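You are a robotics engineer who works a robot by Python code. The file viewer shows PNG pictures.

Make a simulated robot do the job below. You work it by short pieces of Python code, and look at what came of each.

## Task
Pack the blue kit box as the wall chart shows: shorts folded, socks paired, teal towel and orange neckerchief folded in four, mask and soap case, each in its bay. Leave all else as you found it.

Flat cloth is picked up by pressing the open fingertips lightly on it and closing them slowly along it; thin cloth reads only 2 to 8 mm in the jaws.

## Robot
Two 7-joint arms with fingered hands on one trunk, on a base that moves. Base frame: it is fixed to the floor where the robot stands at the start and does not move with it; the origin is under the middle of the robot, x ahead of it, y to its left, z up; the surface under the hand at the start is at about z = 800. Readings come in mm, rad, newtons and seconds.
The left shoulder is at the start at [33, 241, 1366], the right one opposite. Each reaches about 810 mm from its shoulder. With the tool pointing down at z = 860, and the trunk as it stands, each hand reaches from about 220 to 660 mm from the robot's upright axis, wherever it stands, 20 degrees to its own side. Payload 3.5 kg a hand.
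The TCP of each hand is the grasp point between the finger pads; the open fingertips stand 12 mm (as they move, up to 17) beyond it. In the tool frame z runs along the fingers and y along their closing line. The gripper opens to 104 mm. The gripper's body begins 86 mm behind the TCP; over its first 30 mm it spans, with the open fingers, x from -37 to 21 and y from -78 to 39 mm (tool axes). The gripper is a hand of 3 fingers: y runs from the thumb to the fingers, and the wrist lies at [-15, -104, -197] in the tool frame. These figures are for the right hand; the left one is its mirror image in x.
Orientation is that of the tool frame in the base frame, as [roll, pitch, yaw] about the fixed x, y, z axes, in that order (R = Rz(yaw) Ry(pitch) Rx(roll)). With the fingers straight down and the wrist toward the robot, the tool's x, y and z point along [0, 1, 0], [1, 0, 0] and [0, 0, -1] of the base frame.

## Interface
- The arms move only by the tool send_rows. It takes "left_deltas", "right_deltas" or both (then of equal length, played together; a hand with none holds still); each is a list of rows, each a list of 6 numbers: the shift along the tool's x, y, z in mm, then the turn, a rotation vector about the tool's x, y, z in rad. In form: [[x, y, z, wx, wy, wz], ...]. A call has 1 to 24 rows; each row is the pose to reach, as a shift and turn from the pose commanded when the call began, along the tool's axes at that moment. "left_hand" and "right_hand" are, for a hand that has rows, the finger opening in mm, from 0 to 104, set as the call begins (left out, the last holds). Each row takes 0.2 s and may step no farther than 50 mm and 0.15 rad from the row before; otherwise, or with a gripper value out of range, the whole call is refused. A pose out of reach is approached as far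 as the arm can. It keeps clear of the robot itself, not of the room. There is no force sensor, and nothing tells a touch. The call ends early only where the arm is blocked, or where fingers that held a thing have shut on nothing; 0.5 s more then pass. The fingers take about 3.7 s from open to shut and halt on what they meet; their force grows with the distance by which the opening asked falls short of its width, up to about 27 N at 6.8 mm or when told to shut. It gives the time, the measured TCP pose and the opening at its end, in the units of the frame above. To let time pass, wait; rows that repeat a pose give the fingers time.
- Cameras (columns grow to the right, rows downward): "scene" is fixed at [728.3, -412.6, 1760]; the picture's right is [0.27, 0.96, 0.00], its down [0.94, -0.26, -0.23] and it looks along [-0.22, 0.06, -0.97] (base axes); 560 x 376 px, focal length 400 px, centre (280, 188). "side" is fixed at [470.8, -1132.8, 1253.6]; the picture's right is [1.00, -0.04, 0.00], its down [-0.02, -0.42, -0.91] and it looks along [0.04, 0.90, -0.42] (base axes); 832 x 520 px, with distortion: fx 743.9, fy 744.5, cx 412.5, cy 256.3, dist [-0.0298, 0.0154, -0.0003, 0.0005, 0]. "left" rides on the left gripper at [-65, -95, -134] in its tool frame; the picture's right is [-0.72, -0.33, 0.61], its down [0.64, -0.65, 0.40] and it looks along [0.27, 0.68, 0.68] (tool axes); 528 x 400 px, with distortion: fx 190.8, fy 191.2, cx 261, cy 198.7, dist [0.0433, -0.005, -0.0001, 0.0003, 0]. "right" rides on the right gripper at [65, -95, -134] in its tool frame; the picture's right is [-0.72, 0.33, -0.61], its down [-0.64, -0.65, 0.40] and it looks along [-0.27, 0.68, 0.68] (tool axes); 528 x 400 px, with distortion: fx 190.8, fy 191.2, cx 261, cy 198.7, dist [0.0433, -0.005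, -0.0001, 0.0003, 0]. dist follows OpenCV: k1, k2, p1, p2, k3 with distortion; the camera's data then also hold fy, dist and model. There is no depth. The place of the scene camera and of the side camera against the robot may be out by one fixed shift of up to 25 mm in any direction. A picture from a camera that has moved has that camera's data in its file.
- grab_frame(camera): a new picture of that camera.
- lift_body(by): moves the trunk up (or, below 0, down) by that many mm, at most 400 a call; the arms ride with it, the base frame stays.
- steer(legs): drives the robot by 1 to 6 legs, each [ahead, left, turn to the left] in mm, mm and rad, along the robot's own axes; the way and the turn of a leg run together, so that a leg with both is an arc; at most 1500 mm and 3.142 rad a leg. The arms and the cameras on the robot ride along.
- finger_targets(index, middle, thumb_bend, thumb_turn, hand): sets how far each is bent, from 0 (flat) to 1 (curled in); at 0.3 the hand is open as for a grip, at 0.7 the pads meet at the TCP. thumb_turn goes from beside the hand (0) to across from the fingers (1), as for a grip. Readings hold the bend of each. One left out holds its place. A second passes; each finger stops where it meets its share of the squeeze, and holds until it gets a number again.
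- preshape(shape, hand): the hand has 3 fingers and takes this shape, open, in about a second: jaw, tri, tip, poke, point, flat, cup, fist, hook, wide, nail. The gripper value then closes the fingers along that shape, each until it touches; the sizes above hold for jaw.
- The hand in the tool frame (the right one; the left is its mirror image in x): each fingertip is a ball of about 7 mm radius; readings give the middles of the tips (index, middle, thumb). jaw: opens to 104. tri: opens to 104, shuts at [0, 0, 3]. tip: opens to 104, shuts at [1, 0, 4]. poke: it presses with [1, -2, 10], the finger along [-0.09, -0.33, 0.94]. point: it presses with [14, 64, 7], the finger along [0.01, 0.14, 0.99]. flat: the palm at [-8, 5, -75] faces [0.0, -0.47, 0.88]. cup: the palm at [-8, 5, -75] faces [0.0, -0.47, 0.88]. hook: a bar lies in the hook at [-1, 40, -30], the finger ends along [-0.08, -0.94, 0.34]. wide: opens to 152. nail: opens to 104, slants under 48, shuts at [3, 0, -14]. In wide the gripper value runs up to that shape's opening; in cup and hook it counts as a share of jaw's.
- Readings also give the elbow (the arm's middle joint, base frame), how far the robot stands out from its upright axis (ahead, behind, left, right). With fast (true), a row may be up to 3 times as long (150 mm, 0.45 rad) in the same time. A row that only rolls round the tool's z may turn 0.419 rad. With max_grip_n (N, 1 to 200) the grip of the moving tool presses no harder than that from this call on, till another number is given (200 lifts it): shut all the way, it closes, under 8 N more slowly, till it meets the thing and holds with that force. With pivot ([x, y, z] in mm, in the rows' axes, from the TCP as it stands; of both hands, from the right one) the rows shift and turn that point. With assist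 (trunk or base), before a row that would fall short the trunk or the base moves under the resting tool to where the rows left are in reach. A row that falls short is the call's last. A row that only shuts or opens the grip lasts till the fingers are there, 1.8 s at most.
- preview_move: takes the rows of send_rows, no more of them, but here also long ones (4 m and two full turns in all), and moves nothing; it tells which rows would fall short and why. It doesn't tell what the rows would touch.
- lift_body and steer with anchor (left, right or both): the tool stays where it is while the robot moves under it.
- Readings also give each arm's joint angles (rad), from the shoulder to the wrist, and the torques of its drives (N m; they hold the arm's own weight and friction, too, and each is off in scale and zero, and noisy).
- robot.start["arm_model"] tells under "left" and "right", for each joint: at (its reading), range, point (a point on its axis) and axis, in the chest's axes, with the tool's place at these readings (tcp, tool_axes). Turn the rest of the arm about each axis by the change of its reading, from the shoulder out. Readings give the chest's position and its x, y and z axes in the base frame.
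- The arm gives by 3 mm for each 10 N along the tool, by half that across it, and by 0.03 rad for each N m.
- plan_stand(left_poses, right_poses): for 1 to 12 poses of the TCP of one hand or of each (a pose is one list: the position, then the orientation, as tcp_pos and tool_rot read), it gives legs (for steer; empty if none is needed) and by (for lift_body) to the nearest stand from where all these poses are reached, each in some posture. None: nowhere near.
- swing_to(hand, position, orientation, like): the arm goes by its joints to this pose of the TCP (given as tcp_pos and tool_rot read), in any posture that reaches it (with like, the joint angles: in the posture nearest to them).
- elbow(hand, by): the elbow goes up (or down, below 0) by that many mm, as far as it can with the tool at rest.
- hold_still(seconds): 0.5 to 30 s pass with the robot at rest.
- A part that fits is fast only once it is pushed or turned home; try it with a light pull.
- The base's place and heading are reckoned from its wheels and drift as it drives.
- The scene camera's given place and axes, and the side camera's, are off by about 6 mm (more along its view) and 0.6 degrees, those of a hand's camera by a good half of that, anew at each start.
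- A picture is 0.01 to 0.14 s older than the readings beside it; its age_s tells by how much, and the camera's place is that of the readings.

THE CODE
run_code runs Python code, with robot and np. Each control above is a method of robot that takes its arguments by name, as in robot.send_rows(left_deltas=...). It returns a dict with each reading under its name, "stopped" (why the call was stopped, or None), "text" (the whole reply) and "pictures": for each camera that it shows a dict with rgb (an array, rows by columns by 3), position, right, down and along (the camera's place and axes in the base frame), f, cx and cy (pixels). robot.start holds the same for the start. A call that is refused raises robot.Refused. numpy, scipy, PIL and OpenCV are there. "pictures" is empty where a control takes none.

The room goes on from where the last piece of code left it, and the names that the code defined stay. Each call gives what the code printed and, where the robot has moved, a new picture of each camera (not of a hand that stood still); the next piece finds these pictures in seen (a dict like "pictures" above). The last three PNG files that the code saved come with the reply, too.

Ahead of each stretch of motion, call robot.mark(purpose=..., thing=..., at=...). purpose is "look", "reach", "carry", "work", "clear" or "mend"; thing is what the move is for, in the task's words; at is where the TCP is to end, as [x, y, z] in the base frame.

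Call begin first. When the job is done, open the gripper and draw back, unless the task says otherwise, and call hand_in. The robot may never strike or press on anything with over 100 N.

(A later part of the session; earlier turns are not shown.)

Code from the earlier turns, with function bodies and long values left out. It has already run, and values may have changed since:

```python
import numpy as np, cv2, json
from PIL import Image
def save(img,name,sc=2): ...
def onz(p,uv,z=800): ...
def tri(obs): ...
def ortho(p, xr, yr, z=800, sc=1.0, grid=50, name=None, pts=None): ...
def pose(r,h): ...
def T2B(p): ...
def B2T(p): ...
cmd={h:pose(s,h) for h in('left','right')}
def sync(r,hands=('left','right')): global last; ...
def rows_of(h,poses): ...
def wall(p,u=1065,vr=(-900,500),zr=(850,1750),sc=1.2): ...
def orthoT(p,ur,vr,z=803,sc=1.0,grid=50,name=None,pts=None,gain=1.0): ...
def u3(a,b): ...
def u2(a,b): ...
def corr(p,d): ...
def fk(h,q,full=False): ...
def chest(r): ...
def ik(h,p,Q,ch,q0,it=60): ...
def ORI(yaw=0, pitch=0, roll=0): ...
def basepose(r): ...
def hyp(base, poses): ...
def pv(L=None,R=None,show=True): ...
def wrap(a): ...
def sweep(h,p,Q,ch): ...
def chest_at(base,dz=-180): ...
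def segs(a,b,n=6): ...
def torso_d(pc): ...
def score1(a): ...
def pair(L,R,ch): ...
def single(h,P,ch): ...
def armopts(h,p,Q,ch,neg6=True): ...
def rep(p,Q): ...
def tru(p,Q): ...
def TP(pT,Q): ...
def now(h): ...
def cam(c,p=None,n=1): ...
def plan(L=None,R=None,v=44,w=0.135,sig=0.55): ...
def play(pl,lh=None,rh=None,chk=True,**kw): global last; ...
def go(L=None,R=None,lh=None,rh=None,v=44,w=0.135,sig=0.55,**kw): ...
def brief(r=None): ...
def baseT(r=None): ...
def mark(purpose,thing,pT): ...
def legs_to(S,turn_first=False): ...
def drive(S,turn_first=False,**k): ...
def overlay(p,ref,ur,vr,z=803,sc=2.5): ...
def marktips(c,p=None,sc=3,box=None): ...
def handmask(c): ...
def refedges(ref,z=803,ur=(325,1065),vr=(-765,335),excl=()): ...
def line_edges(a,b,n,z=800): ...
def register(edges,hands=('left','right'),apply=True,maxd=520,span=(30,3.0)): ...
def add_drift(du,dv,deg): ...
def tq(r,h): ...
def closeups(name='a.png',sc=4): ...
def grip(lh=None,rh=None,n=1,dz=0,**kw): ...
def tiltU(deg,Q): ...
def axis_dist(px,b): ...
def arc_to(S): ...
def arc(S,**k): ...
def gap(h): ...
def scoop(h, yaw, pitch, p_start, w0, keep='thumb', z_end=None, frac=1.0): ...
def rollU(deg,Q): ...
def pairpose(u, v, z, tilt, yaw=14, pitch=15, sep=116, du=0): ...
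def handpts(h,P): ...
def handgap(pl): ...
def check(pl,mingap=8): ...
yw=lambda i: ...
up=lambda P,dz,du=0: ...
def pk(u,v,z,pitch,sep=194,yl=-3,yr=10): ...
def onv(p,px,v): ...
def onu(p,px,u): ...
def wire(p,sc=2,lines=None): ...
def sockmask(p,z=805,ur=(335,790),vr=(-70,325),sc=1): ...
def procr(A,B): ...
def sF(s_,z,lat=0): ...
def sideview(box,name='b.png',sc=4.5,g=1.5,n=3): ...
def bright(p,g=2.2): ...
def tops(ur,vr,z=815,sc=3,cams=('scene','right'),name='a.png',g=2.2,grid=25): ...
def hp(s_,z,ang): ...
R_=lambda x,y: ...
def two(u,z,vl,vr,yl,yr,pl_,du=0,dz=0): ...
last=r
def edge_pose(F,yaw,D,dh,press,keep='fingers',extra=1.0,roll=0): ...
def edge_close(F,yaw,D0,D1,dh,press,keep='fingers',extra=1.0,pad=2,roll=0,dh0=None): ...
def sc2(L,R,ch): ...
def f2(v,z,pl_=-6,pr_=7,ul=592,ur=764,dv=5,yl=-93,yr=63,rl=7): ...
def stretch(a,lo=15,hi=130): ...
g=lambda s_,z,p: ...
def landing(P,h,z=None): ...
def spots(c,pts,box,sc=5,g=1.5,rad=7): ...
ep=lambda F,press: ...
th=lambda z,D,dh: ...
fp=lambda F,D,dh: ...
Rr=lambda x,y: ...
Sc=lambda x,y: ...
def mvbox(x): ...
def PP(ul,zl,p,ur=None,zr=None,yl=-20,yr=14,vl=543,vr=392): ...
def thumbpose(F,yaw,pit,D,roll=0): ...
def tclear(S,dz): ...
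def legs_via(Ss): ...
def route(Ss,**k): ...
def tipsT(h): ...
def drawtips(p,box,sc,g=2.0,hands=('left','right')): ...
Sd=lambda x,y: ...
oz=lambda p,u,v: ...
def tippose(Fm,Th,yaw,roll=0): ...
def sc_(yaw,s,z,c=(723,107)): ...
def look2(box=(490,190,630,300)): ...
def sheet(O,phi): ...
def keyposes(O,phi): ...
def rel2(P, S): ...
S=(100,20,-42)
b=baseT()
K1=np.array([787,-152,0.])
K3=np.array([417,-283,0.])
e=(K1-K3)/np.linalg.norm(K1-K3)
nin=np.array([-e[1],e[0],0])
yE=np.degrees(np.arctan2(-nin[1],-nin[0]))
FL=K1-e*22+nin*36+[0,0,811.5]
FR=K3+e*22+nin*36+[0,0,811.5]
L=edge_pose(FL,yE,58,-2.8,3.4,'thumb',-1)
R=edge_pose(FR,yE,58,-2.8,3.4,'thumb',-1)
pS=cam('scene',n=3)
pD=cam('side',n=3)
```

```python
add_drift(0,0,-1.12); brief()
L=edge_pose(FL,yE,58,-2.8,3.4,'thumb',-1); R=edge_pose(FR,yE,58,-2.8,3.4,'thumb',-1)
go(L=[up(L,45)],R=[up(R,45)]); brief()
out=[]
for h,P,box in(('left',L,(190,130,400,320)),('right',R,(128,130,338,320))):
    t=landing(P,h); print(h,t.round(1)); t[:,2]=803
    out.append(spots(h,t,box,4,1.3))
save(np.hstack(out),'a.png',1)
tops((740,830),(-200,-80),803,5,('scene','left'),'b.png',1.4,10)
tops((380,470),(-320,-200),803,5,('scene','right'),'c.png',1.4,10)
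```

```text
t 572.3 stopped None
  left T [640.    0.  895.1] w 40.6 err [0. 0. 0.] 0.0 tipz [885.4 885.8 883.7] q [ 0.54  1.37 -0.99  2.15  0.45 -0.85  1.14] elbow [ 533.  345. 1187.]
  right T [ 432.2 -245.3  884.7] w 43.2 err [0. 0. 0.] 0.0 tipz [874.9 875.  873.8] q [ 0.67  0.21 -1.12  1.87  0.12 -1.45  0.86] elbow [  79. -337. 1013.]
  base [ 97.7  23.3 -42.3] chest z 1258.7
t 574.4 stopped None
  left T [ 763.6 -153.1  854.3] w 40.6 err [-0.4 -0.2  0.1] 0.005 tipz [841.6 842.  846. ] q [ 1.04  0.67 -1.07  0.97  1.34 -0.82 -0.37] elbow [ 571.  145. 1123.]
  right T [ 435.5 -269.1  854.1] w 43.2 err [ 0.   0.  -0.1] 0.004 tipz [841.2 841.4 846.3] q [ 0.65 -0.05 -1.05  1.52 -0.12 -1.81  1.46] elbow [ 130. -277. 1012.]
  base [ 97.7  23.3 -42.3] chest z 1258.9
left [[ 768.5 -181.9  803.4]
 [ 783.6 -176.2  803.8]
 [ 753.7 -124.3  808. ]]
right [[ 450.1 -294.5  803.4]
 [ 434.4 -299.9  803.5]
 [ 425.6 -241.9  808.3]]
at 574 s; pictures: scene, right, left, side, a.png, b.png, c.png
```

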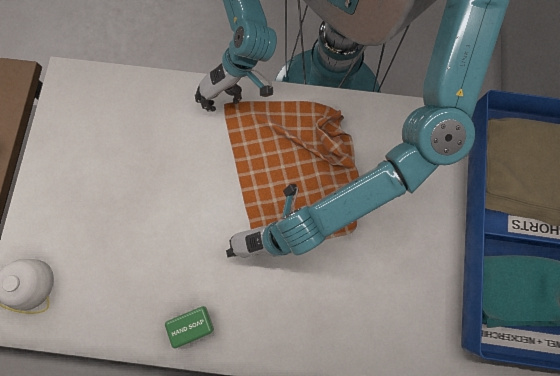

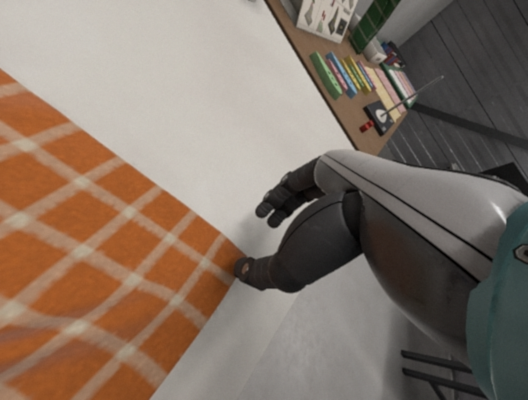

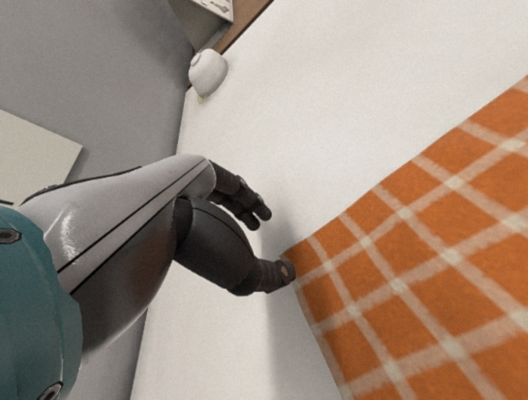

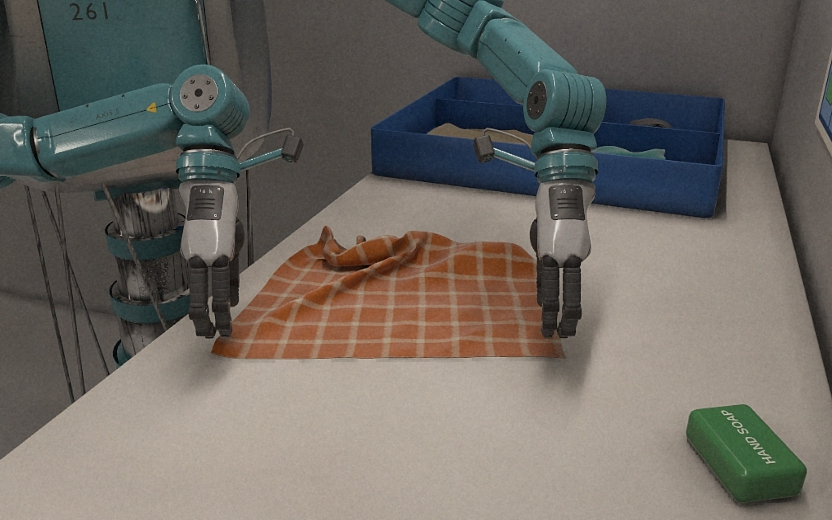

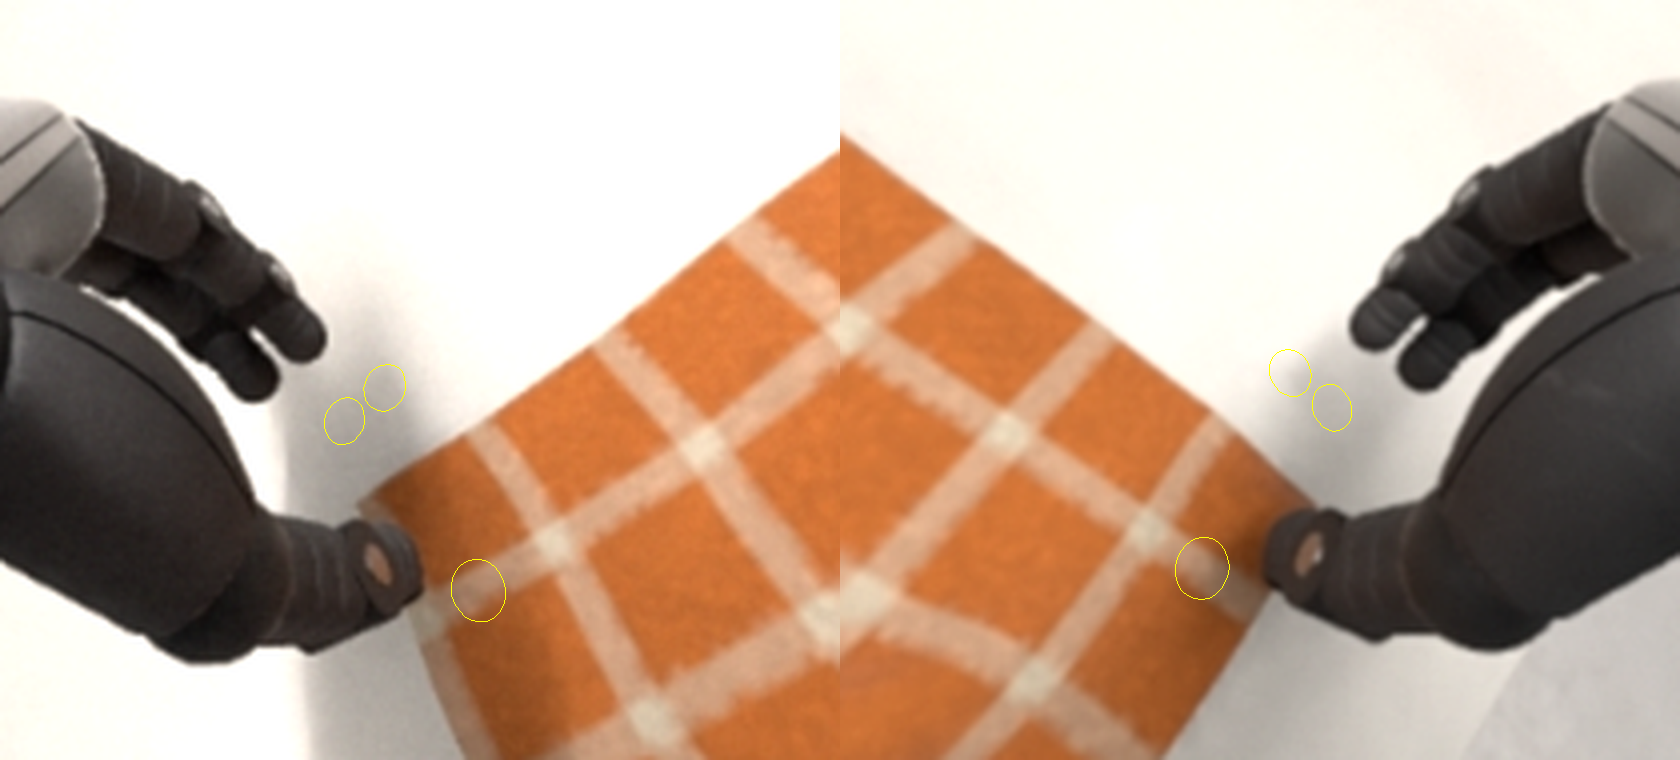

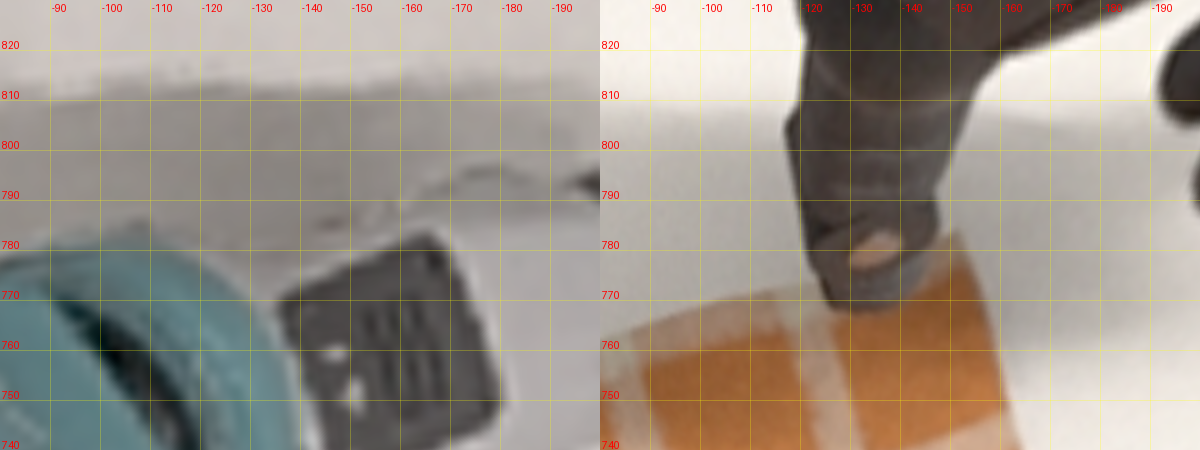

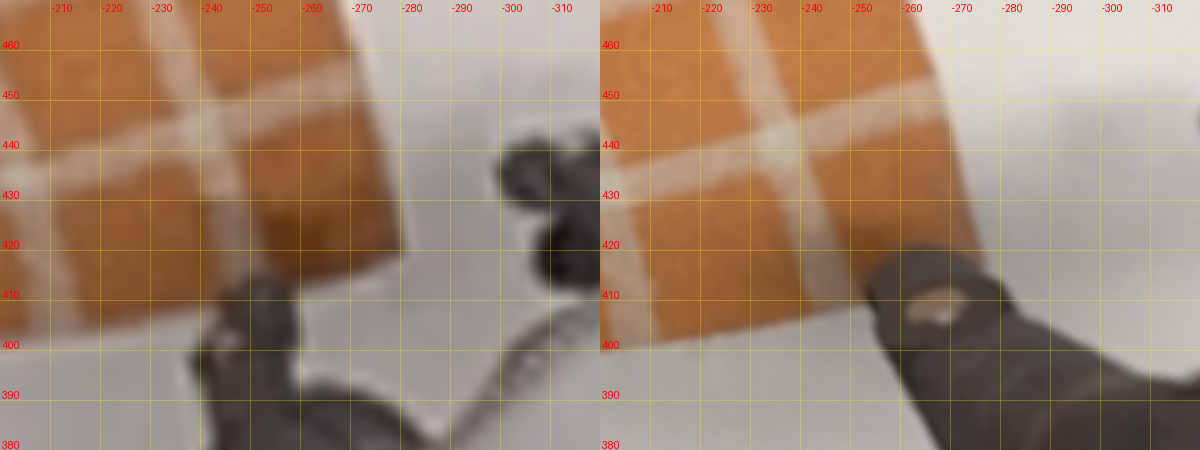

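```python
K1=np.array([784,-152,0.]);K3=np.array([417,-277,0.])
FL=K1-e*25+nin*37+[0,0,811.5]; FR=K3+e*25+nin*37+[0,0,811.5]
L=edge_pose(FL,yE,59,-2.8,3.2,'thumb',-1); R=edge_pose(FR,yE,58,-2.8,3.2,'thumb',-1)
go(L=[up(L,14),L],R=[up(R,14),R],v=[22,8]); brief()
mark('work','orange neckerchief',FL)
cl=edge_close(FL,yE,59,17,-2.8,3.2,'thumb',-1); cr=edge_close(FR,yE,58,17,-2.8,3.2,'thumb',-1)
play({'left':cl,'right':cr},0,0); brief(); print(gap('left'),gap('right'))
go(L=[up(cmd['left'],35)],R=[up(cmd['right'],35)],v=14); print(gap('left'),gap('right'))
closeups('a.png',4); sideview((170,270,620,390),'b.png',3.5,1.3)
```

```text
t 575.8 stopped None
  left T [ 758.4 -154.1  813. ] w 42.2 err [ 0.4 -0.7  3.6] 0.011 tipz [800.2 800.8 804.5] q [ 0.99  0.6  -1.06  0.84  1.37 -0.74 -0.47] elbow [ 559.  131. 1105.]
  right T [ 438.5 -262.2  813.1] w 43.2 err [ 0.5 -0.9  3.7] 0.009 tipz [800.7 799.6 805. ] q [ 0.72 -0.02 -1.23  1.39 -0.   -1.69  1.63] elbow [ 136. -290. 1021.]
  base [ 97.7  23.3 -42.3] chest z 1258.9
t 578.3 stopped None
  left T [ 751.8 -135.6  812.8] w 0.0 err [ 0.7 -1.7  3.1] 0.007 tipz [800.5 800.9 802.7] q [ 1.03  0.6  -1.1   0.84  1.32 -0.86 -0.41] elbow [ 563.  129. 1112.]
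  right T [ 432.5 -243.6  813.8] w 0.0 err [ 1.3 -1.4  4.1] 0.008 tipz [800.9 800.4 803.3] q [ 0.7  -0.03 -1.17  1.41  0.08 -1.71  1.6 ] elbow [ 135. -286. 1018.]
  base [ 97.7  23.3 -42.3] chest z 1258.8
[-1.7 -0.8 10.7  6.4] [ 3.7  2.7 16.4 12.4]
[-0.3 -0.8  8.8  7. ] [ 0.7  3.1 13.  12.6]
at 584 s; pictures: scene, right, left, side, a.png, b.png
```

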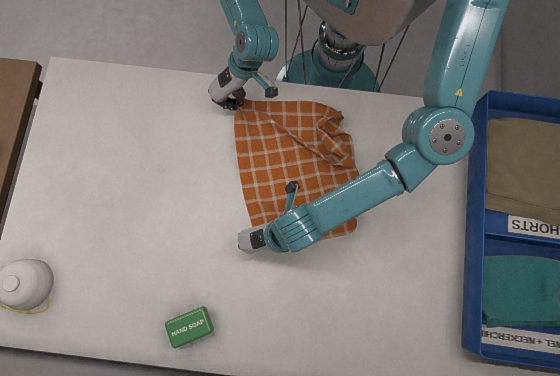

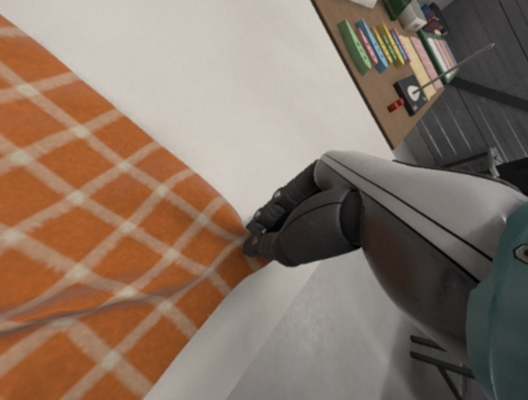

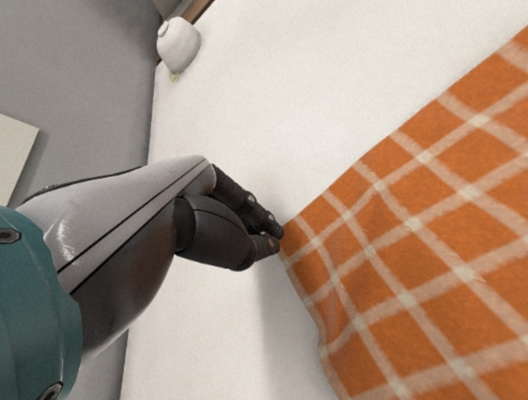

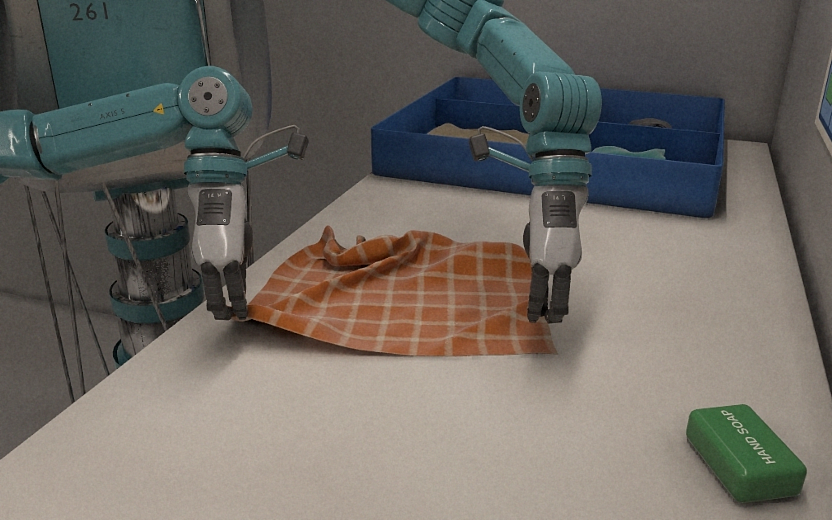

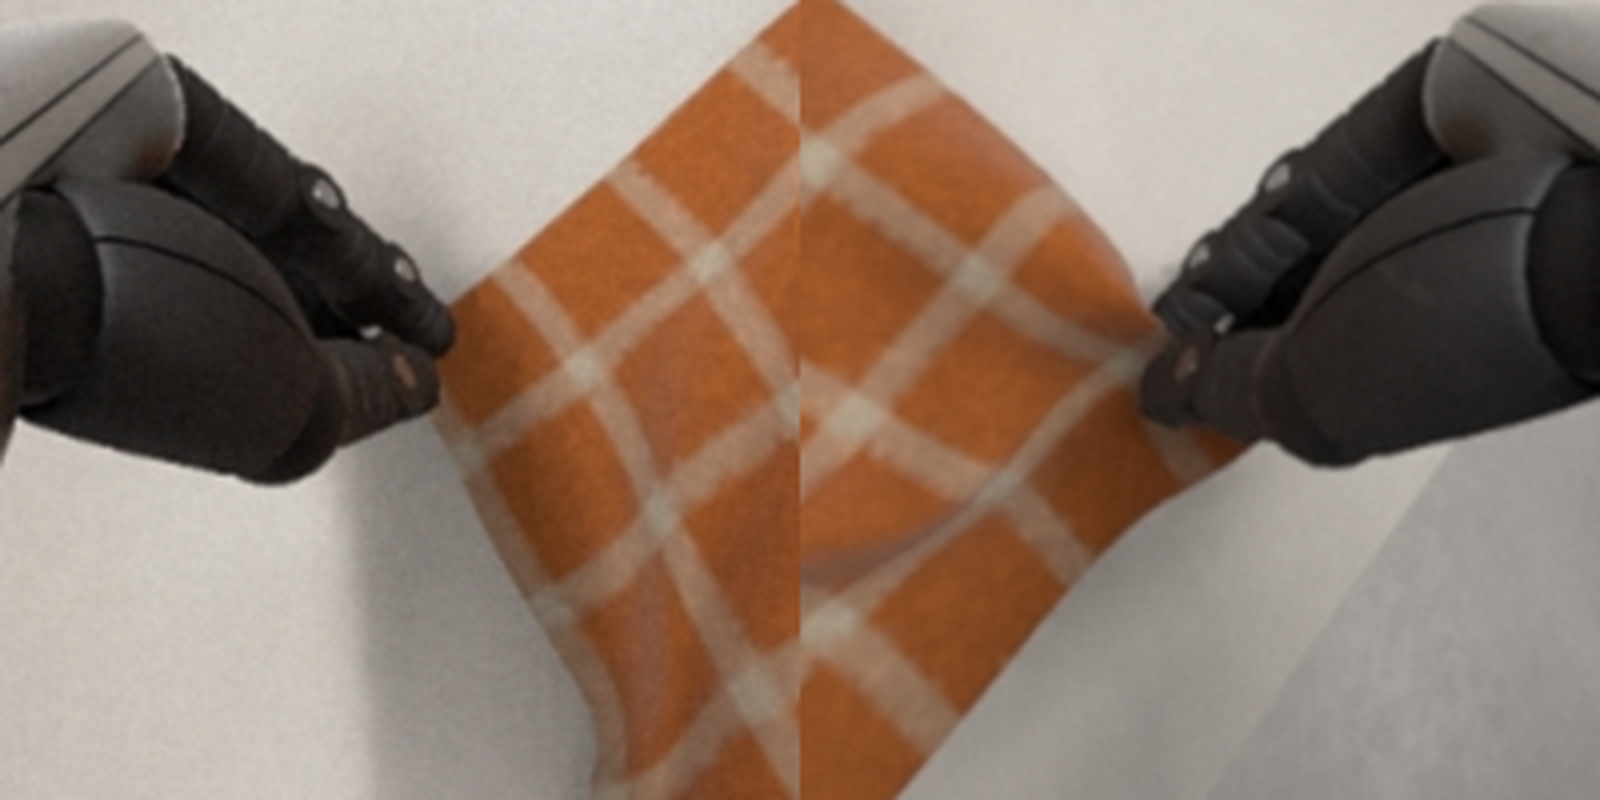

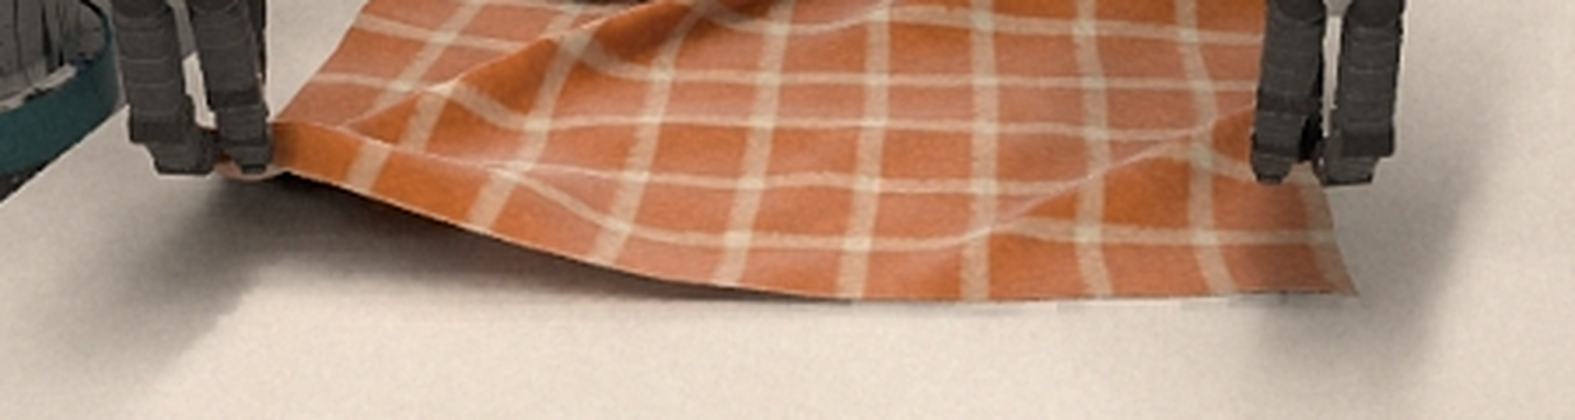

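```python
mark('mend','orange neckerchief',FL)
pL=cam('left',n=3)
Image.fromarray(np.array(orthoT(pL,(700,810),(-190,-50),803,6,10,gain=1.2))).save('a.png')
print(B2T(onz(cam('side',n=3),np.array([[170+1358/3.5-.5,270+296/3.5-.5]]),803)))
print(last['left_fingertips'],last['right_fingertips'])
```

```text
[[ 778.10124629 -149.55127826  803.        ]]
[[-8.6, 4.6, 4.4], [12.6, 2.8, 4.0], [1.6, -4.2, 1.8]] [[7.1, 3.8, 3.7], [-11.2, 3.4, 5.8], [0.2, -9.2, 4.1]]
at 585 s; pictures: a.png
```

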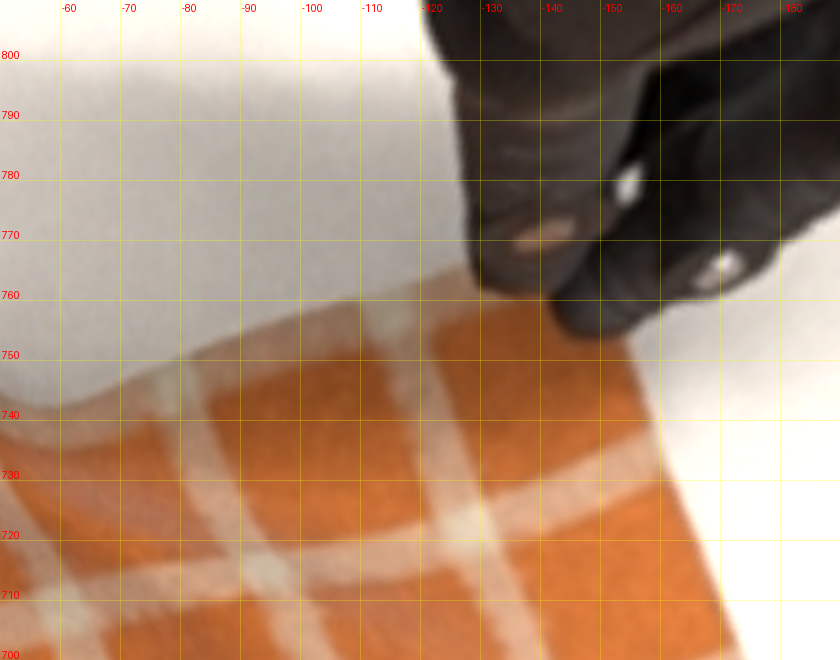

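```python
K1=np.array([774,-144,0.]); FL=K1-e*26+nin*38+[0,0,811.0]
L=edge_pose(FL,yE,59,-0.8,3.6,'thumb',-1)
go(L=[up(L,22)],lh=44,v=4.5)
print(gap('left'),landing(L,'left').round(1))
go(L=[L],v=9); brief()
save(np.clip(cam('left',n=3)['rgb'][150:350,170:370]*1.2,0,255).astype(np.uint8),'a.png',4); sideview((490,300,620,390),'b.png',7,1.3)
```

```text
[45.4 45.6 59.  58.6] [[ 750.8 -174.2  804.9]
 [ 766.9 -168.1  805.3]
 [ 737.3 -116.5  807.6]]
t 587.7 stopped None
  left T [ 747.  -146.1  812.5] w 42.2 err [ 0.3 -1.4  3. ] 0.005 tipz [800.  801.5 803.5] q [ 0.95  0.68 -1.08  0.99  1.34 -0.69 -0.38] elbow [ 560.  156. 1104.]
  right T [ 430.1 -241.2  845. ] w 0.0 err [-1.1  1.   0.3] 0.002 tipz [833.7 831.7 835.6] q [ 0.72 -0.03 -1.14  1.5   0.1  -1.81  1.57] elbow [ 138. -290. 1022.]
  base [ 97.7  23.3 -42.3] chest z 1259.3
at 588 s; pictures: scene, left, side, a.png, b.png
```

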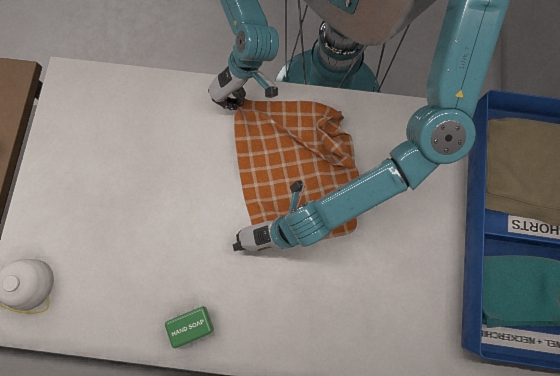

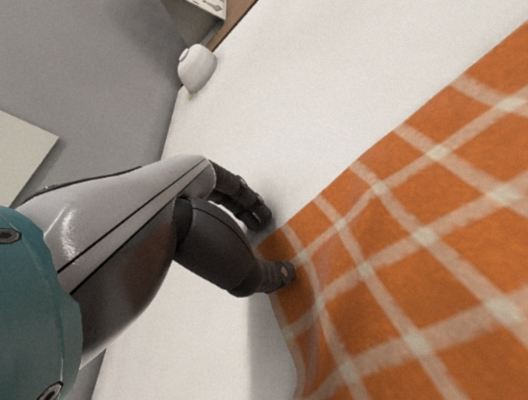

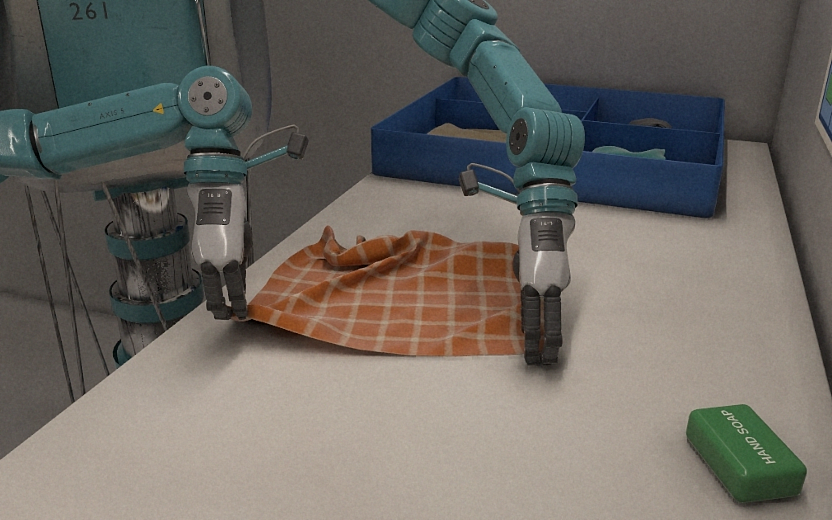

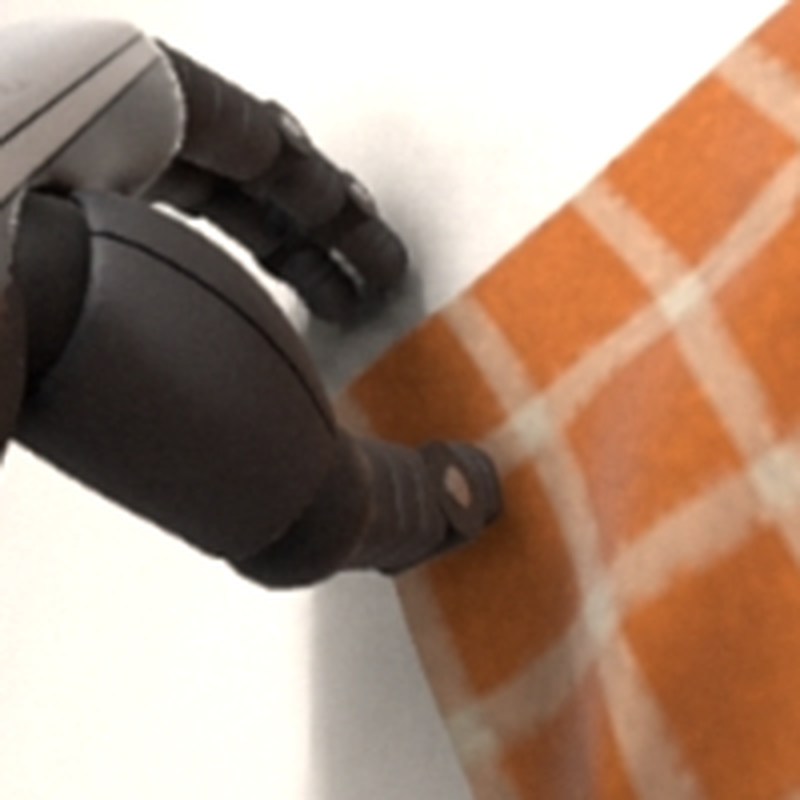

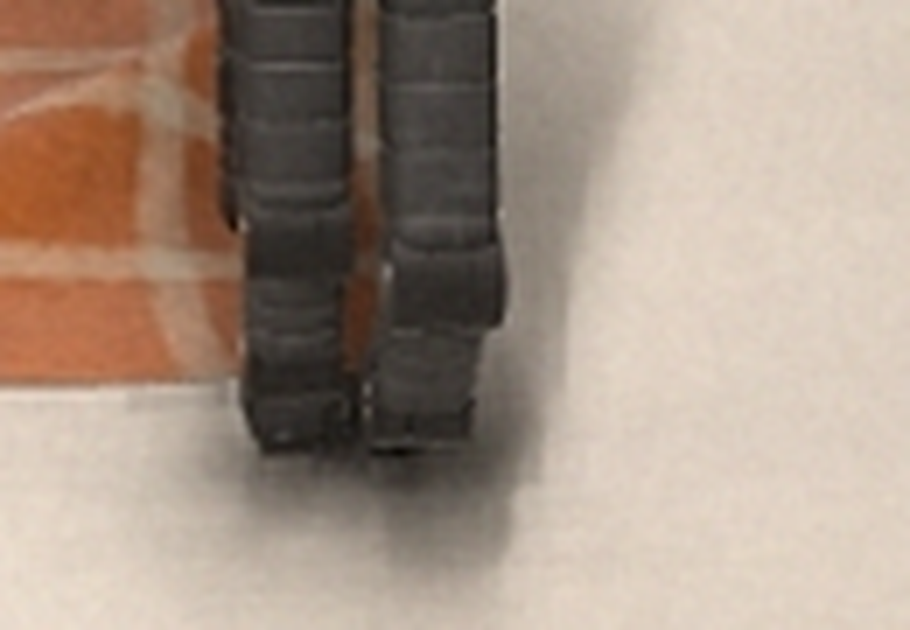

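```python
cl=edge_close(FL,yE,59,17,0.0,4.0,'thumb',-1,dh0=0.8)
play({'left':cl},0,None); brief(); print(gap('left'),gap('right'))
save(np.clip(cam('left',n=3)['rgb'][150:350,170:370]*1.2,0,255).astype(np.uint8),'a.png',4); sideview((490,300,620,390),'b.png',7,1.3)
```

```text
t 590.3 stopped None
  left T [ 740.4 -125.3  811.5] w 0.0 err [ 0.8 -0.3  1.6] 0.007 tipz [801.5 802.1 802.1] q [ 0.89  0.76 -1.07  1.11  1.32 -0.66 -0.34] elbow [ 559.  185. 1103.]
  right T [ 430.5 -241.2  844.7] w 0.0 err [-0.7  1.  -0. ] 0.003 tipz [833.4 831.4 835.4] q [ 0.72 -0.03 -1.14  1.5   0.1  -1.81  1.57] elbow [ 138. -290. 1022.]
  base [ 97.7  23.3 -42.3] chest z 1259.1
[-4.6 -5.8  3.7  1.8] [ 0.7  3.1 13.  12.6]
at 591 s; pictures: scene, left, side, a.png, b.png
```

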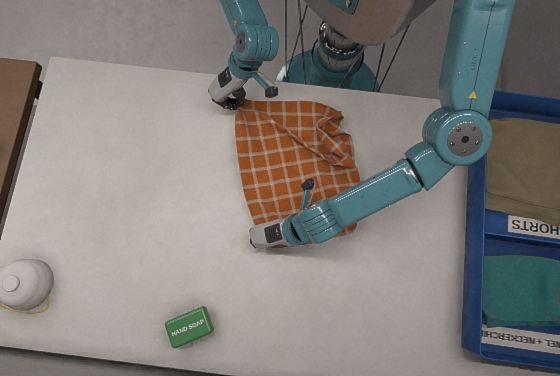

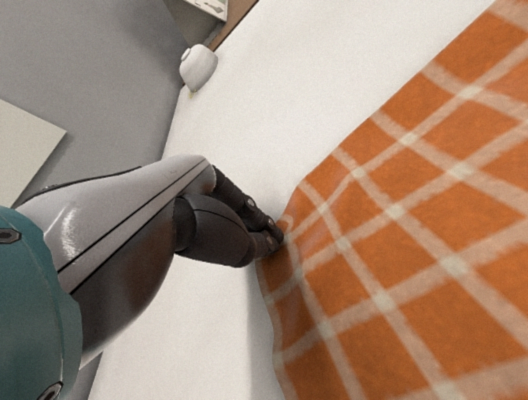

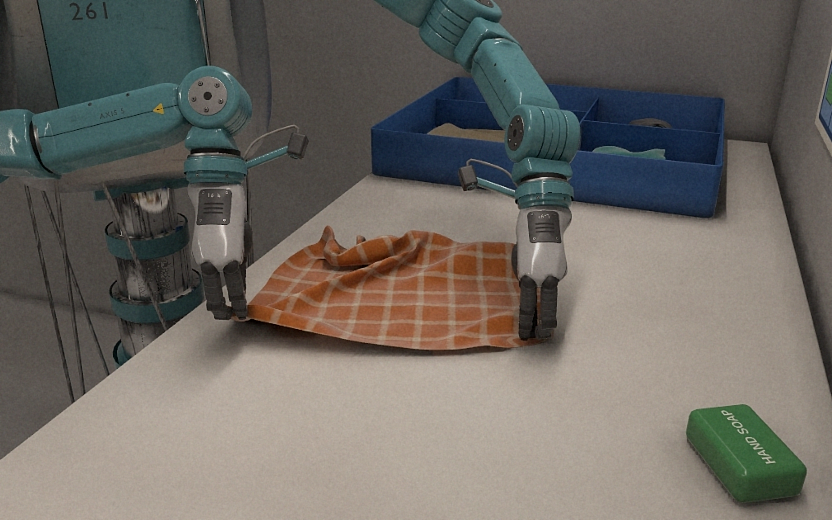

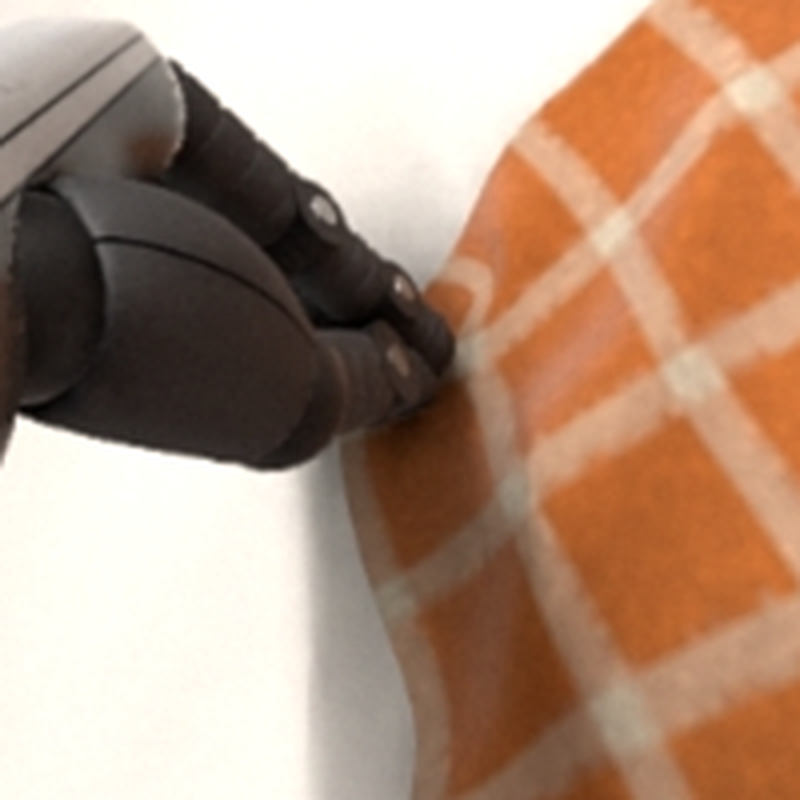

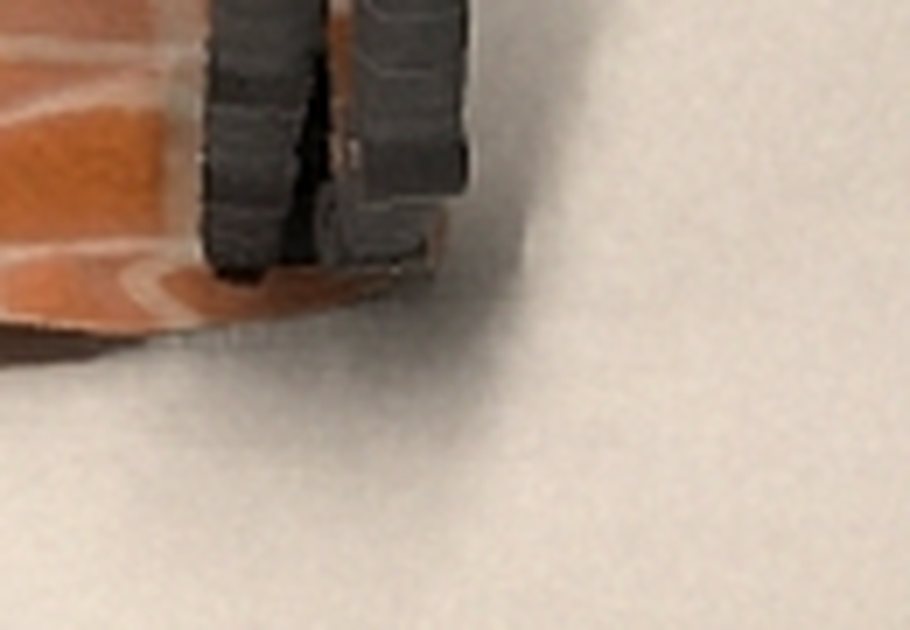

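```python
go(L=[up(cmd['left'],30)],v=12); print(gap('left'),gap('right'))
save(np.clip(cam('left',n=3)['rgb'][150:350,170:370]*1.2,0,255).astype(np.uint8),'a.png',4); sideview((470,280,620,390),'b.png',6,1.3)
```

```text
[-2.8 -1.7  8.4  7.7] [ 0.7  3.1 13.  12.6]
at 593 s; pictures: scene, left, side, a.png, b.png
```

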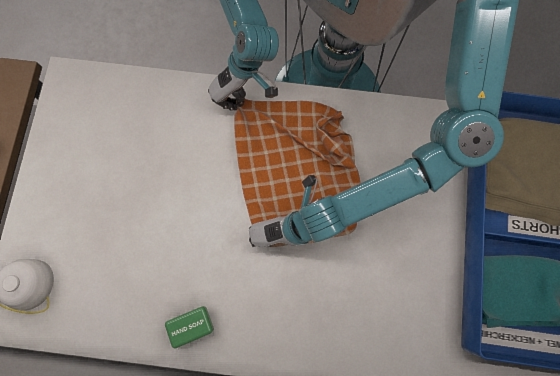

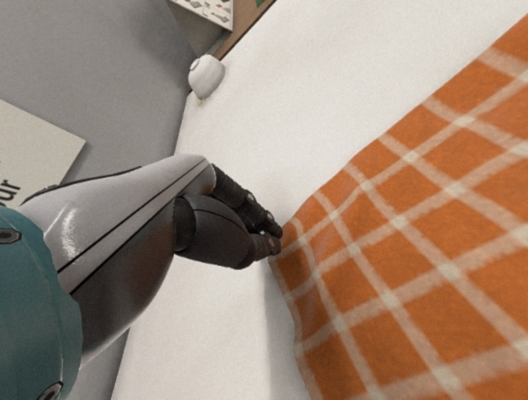

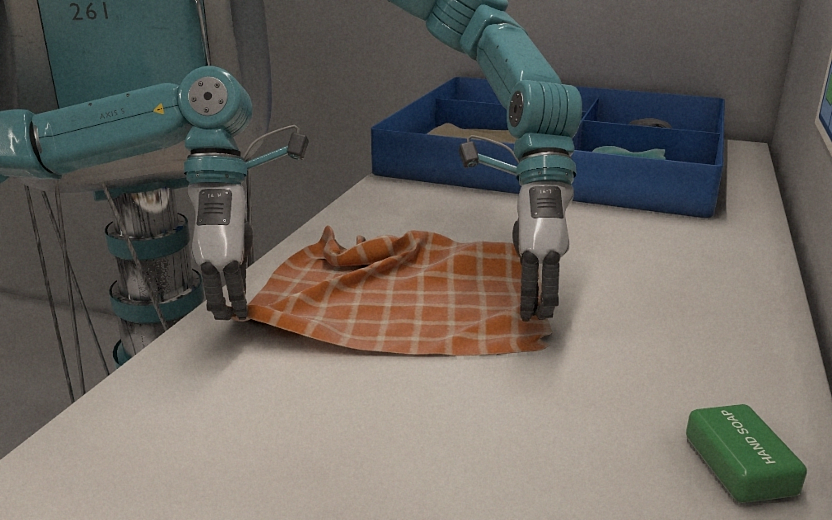

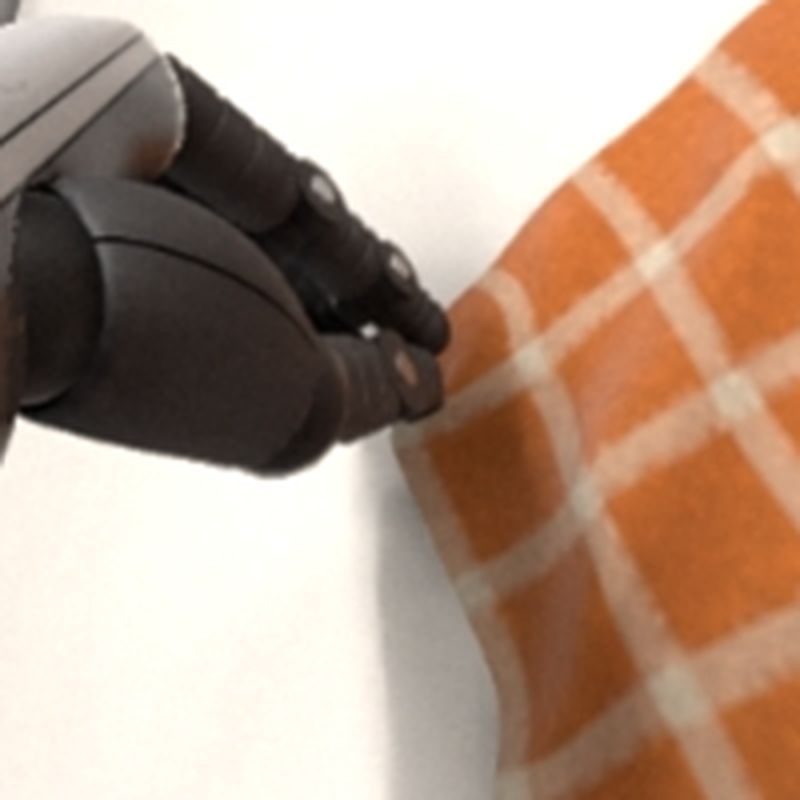

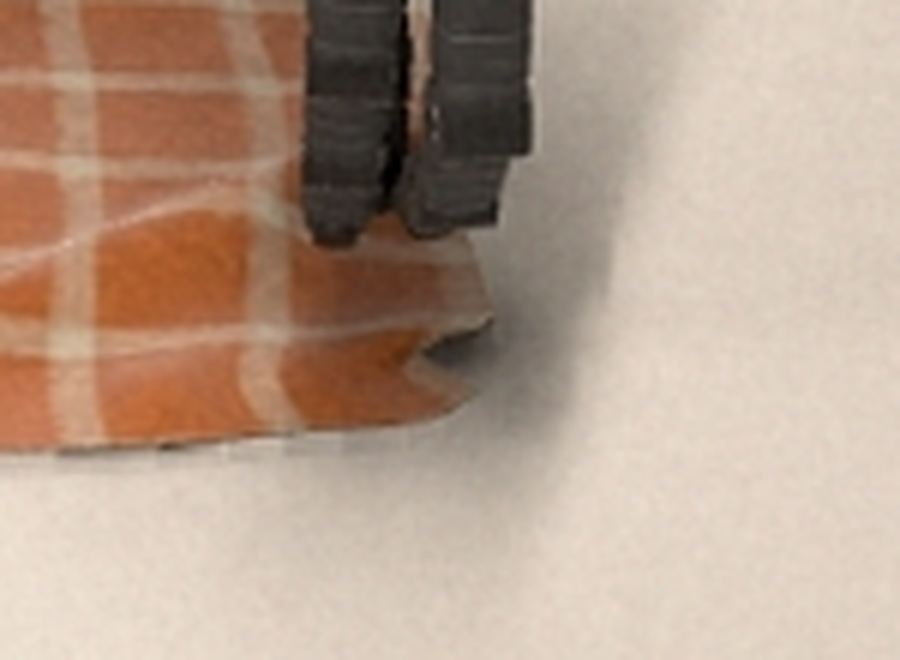

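```python
pD=cam('side',n=5); pL=cam('left',n=5)
def sp(x,y): return np.array([[470+x/6-.5,280+y/6-.5]])
def lp(x,y): return np.array([[170+x/4-.5,150+y/4-.5]])
for nm,a,b_ in(('cross11',sp(262,340),lp(530,365)),('cross12',sp(80,345),lp(655,262)),('edge1',sp(285,428),lp(492,272)),('edge2',sp(90,442),lp(585,172)),('far1',sp(470,318),lp(405,435)),('cross21',sp(255,195),lp(580,500))):
    X,er=tri([(pD,a),(pL,b_)]); X=B2T(X); print(nm,X.round(1),er)
print(B2T(onz(pD,sp(472,398),803)).round(1),B2T(onz(pD,sp(420,422),803)).round(1))
Image.fromarray(np.array(orthoT(pL,(660,800),(-190,-30),806,5,10,gain=1.2))).save('a.png')
```

```text
cross11 [ 723.8 -128.6  802.9] [0.0, 0.0]
cross12 [ 689.9 -143.   803. ] [2.0, 2.0]
edge1 [ 732.4 -156.8  801.3] [2.3, 2.3]
edge2 [ 700.1 -174.1  802.2] [2.1, 2.1]
far1 [ 760.2 -118.3  808.7] [1.1, 1.1]
cross21 [714.  -94.2 814.5] [0.2, 0.2]
[[ 765.3 -136.1  803. ]] [[ 757.8 -147.5  803. ]]
at 593 s; pictures: a.png
```

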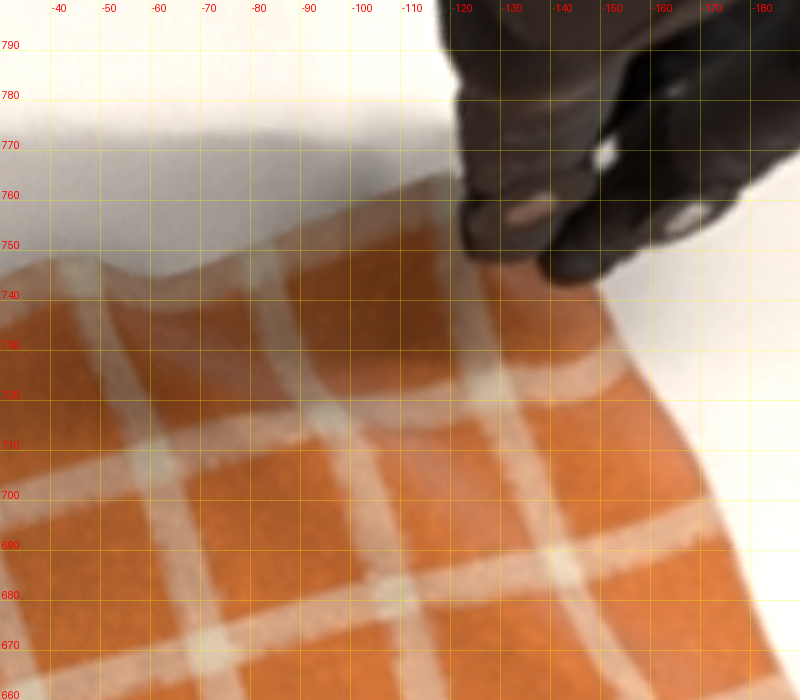

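```python
FL=np.array([736,-107,811.0])
L=edge_pose(FL,yE,66,-1.5,4.7,'thumb',-1)
go(L=[up(L,24)],lh=52,v=2.2)
print(gap('left'),landing(L,'left').round(1))
t=landing(L,'left'); t[:,2]=803; save(spots('left',t,(190,130,400,320),4,1.3),'a.png',1)
```

```text
[53.2 53.9 66.9 67.1] [[ 752.2 -171.6  803. ]
 [ 767.9 -166.3  802.8]
 [ 736.  -106.5  806.3]]
at 596 s; pictures: scene, left, side, a.png
```

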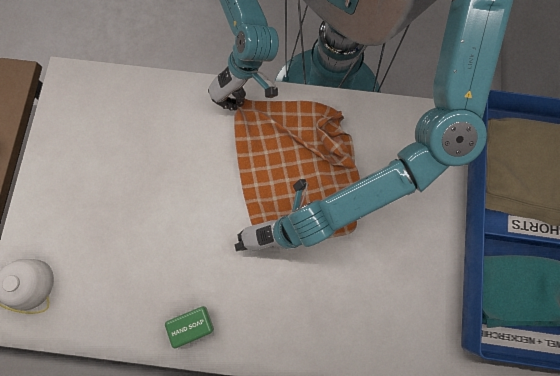

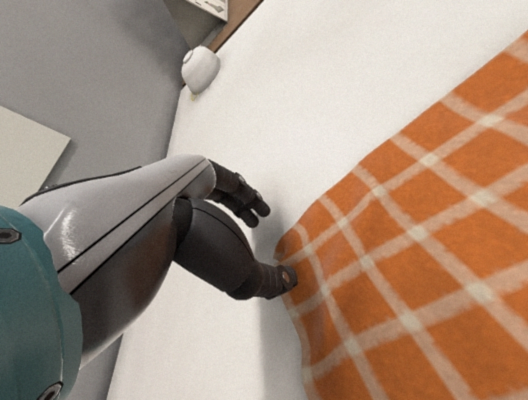

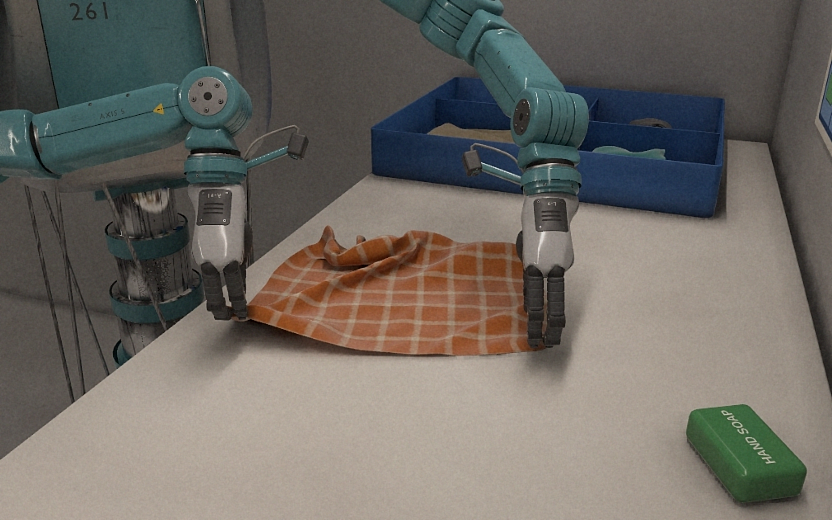

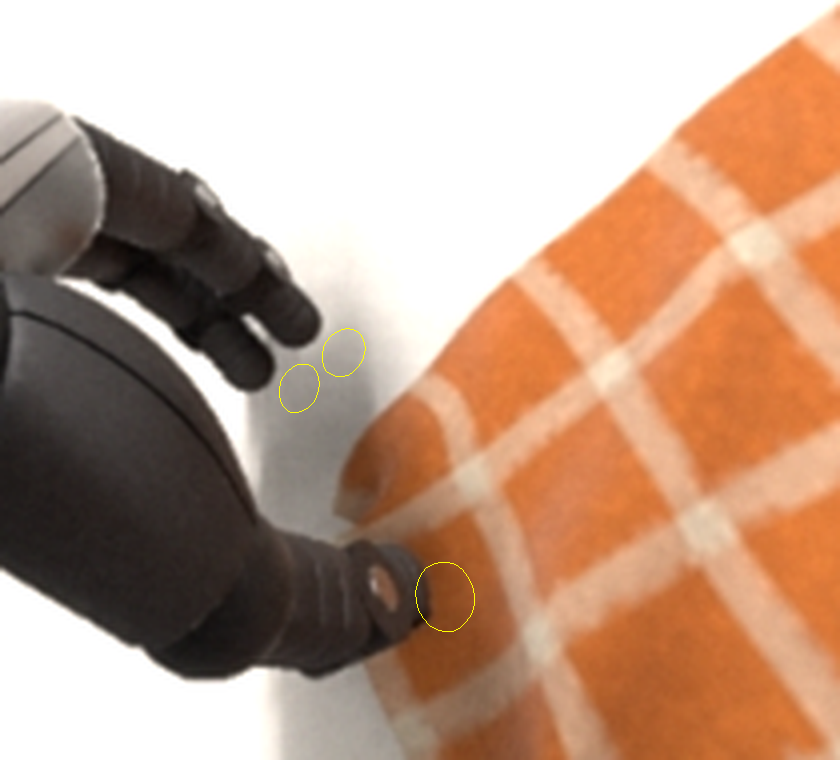

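```python
FL=FL-e*3; L=edge_pose(FL,yE,67,-1.5,4.7,'thumb',-1)
go(L=[L],v=9); brief()
play({'left':edge_close(FL,yE,67,17,-1.2,4.7,'thumb',-1,dh0=-1.5)},0,None); brief(); print(gap('left'),gap('right'))
save(np.clip(cam('left',n=3)['rgb'][150:350,170:370]*1.2,0,255).astype(np.uint8),'a.png',4); sideview((490,290,620,390),'b.png',7,1.3)
```

```text
t 596.9 stopped None
  left T [ 745.6 -140.2  812.2] w 51.2 err [ 1.3 -0.5  4.2] 0.01 tipz [800.6 801.6 803.3] q [ 0.93  0.69 -1.06  1.01  1.32 -0.7  -0.37] elbow [ 560.  163. 1102.]
  right T [ 430.2 -241.1  844.8] w 0.0 err [-1.   1.   0.1] 0.002 tipz [833.5 831.5 835.4] q [ 0.72 -0.03 -1.14  1.5   0.1  -1.81  1.57] elbow [ 138. -290. 1022.]
  base [ 97.7  23.3 -42.3] chest z 1259.3
t 599.8 stopped None
  left T [ 737.2 -117.7  813.3] w 0.0 err [ 1.1 -1.5  4.8] 0.007 tipz [800.6 802.  802.7] q [ 0.91  0.75 -1.07  1.1   1.29 -0.75 -0.3 ] elbow [ 561.  181. 1106.]
  right T [ 430.2 -241.1  844.9] w 0.0 err [-1.   1.   0.2] 0.003 tipz [833.6 833.  836.1] q [ 0.72 -0.03 -1.14  1.5   0.1  -1.81  1.57] elbow [ 138. -290. 1022.]
  base [ 97.7  23.3 -42.3] chest z 1259.2
[ 1.2  1.4 13.4 10.5] [ 0.2  2.6 12.9 11.1]
at 603 s; pictures: scene, left, side, a.png, b.png
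```

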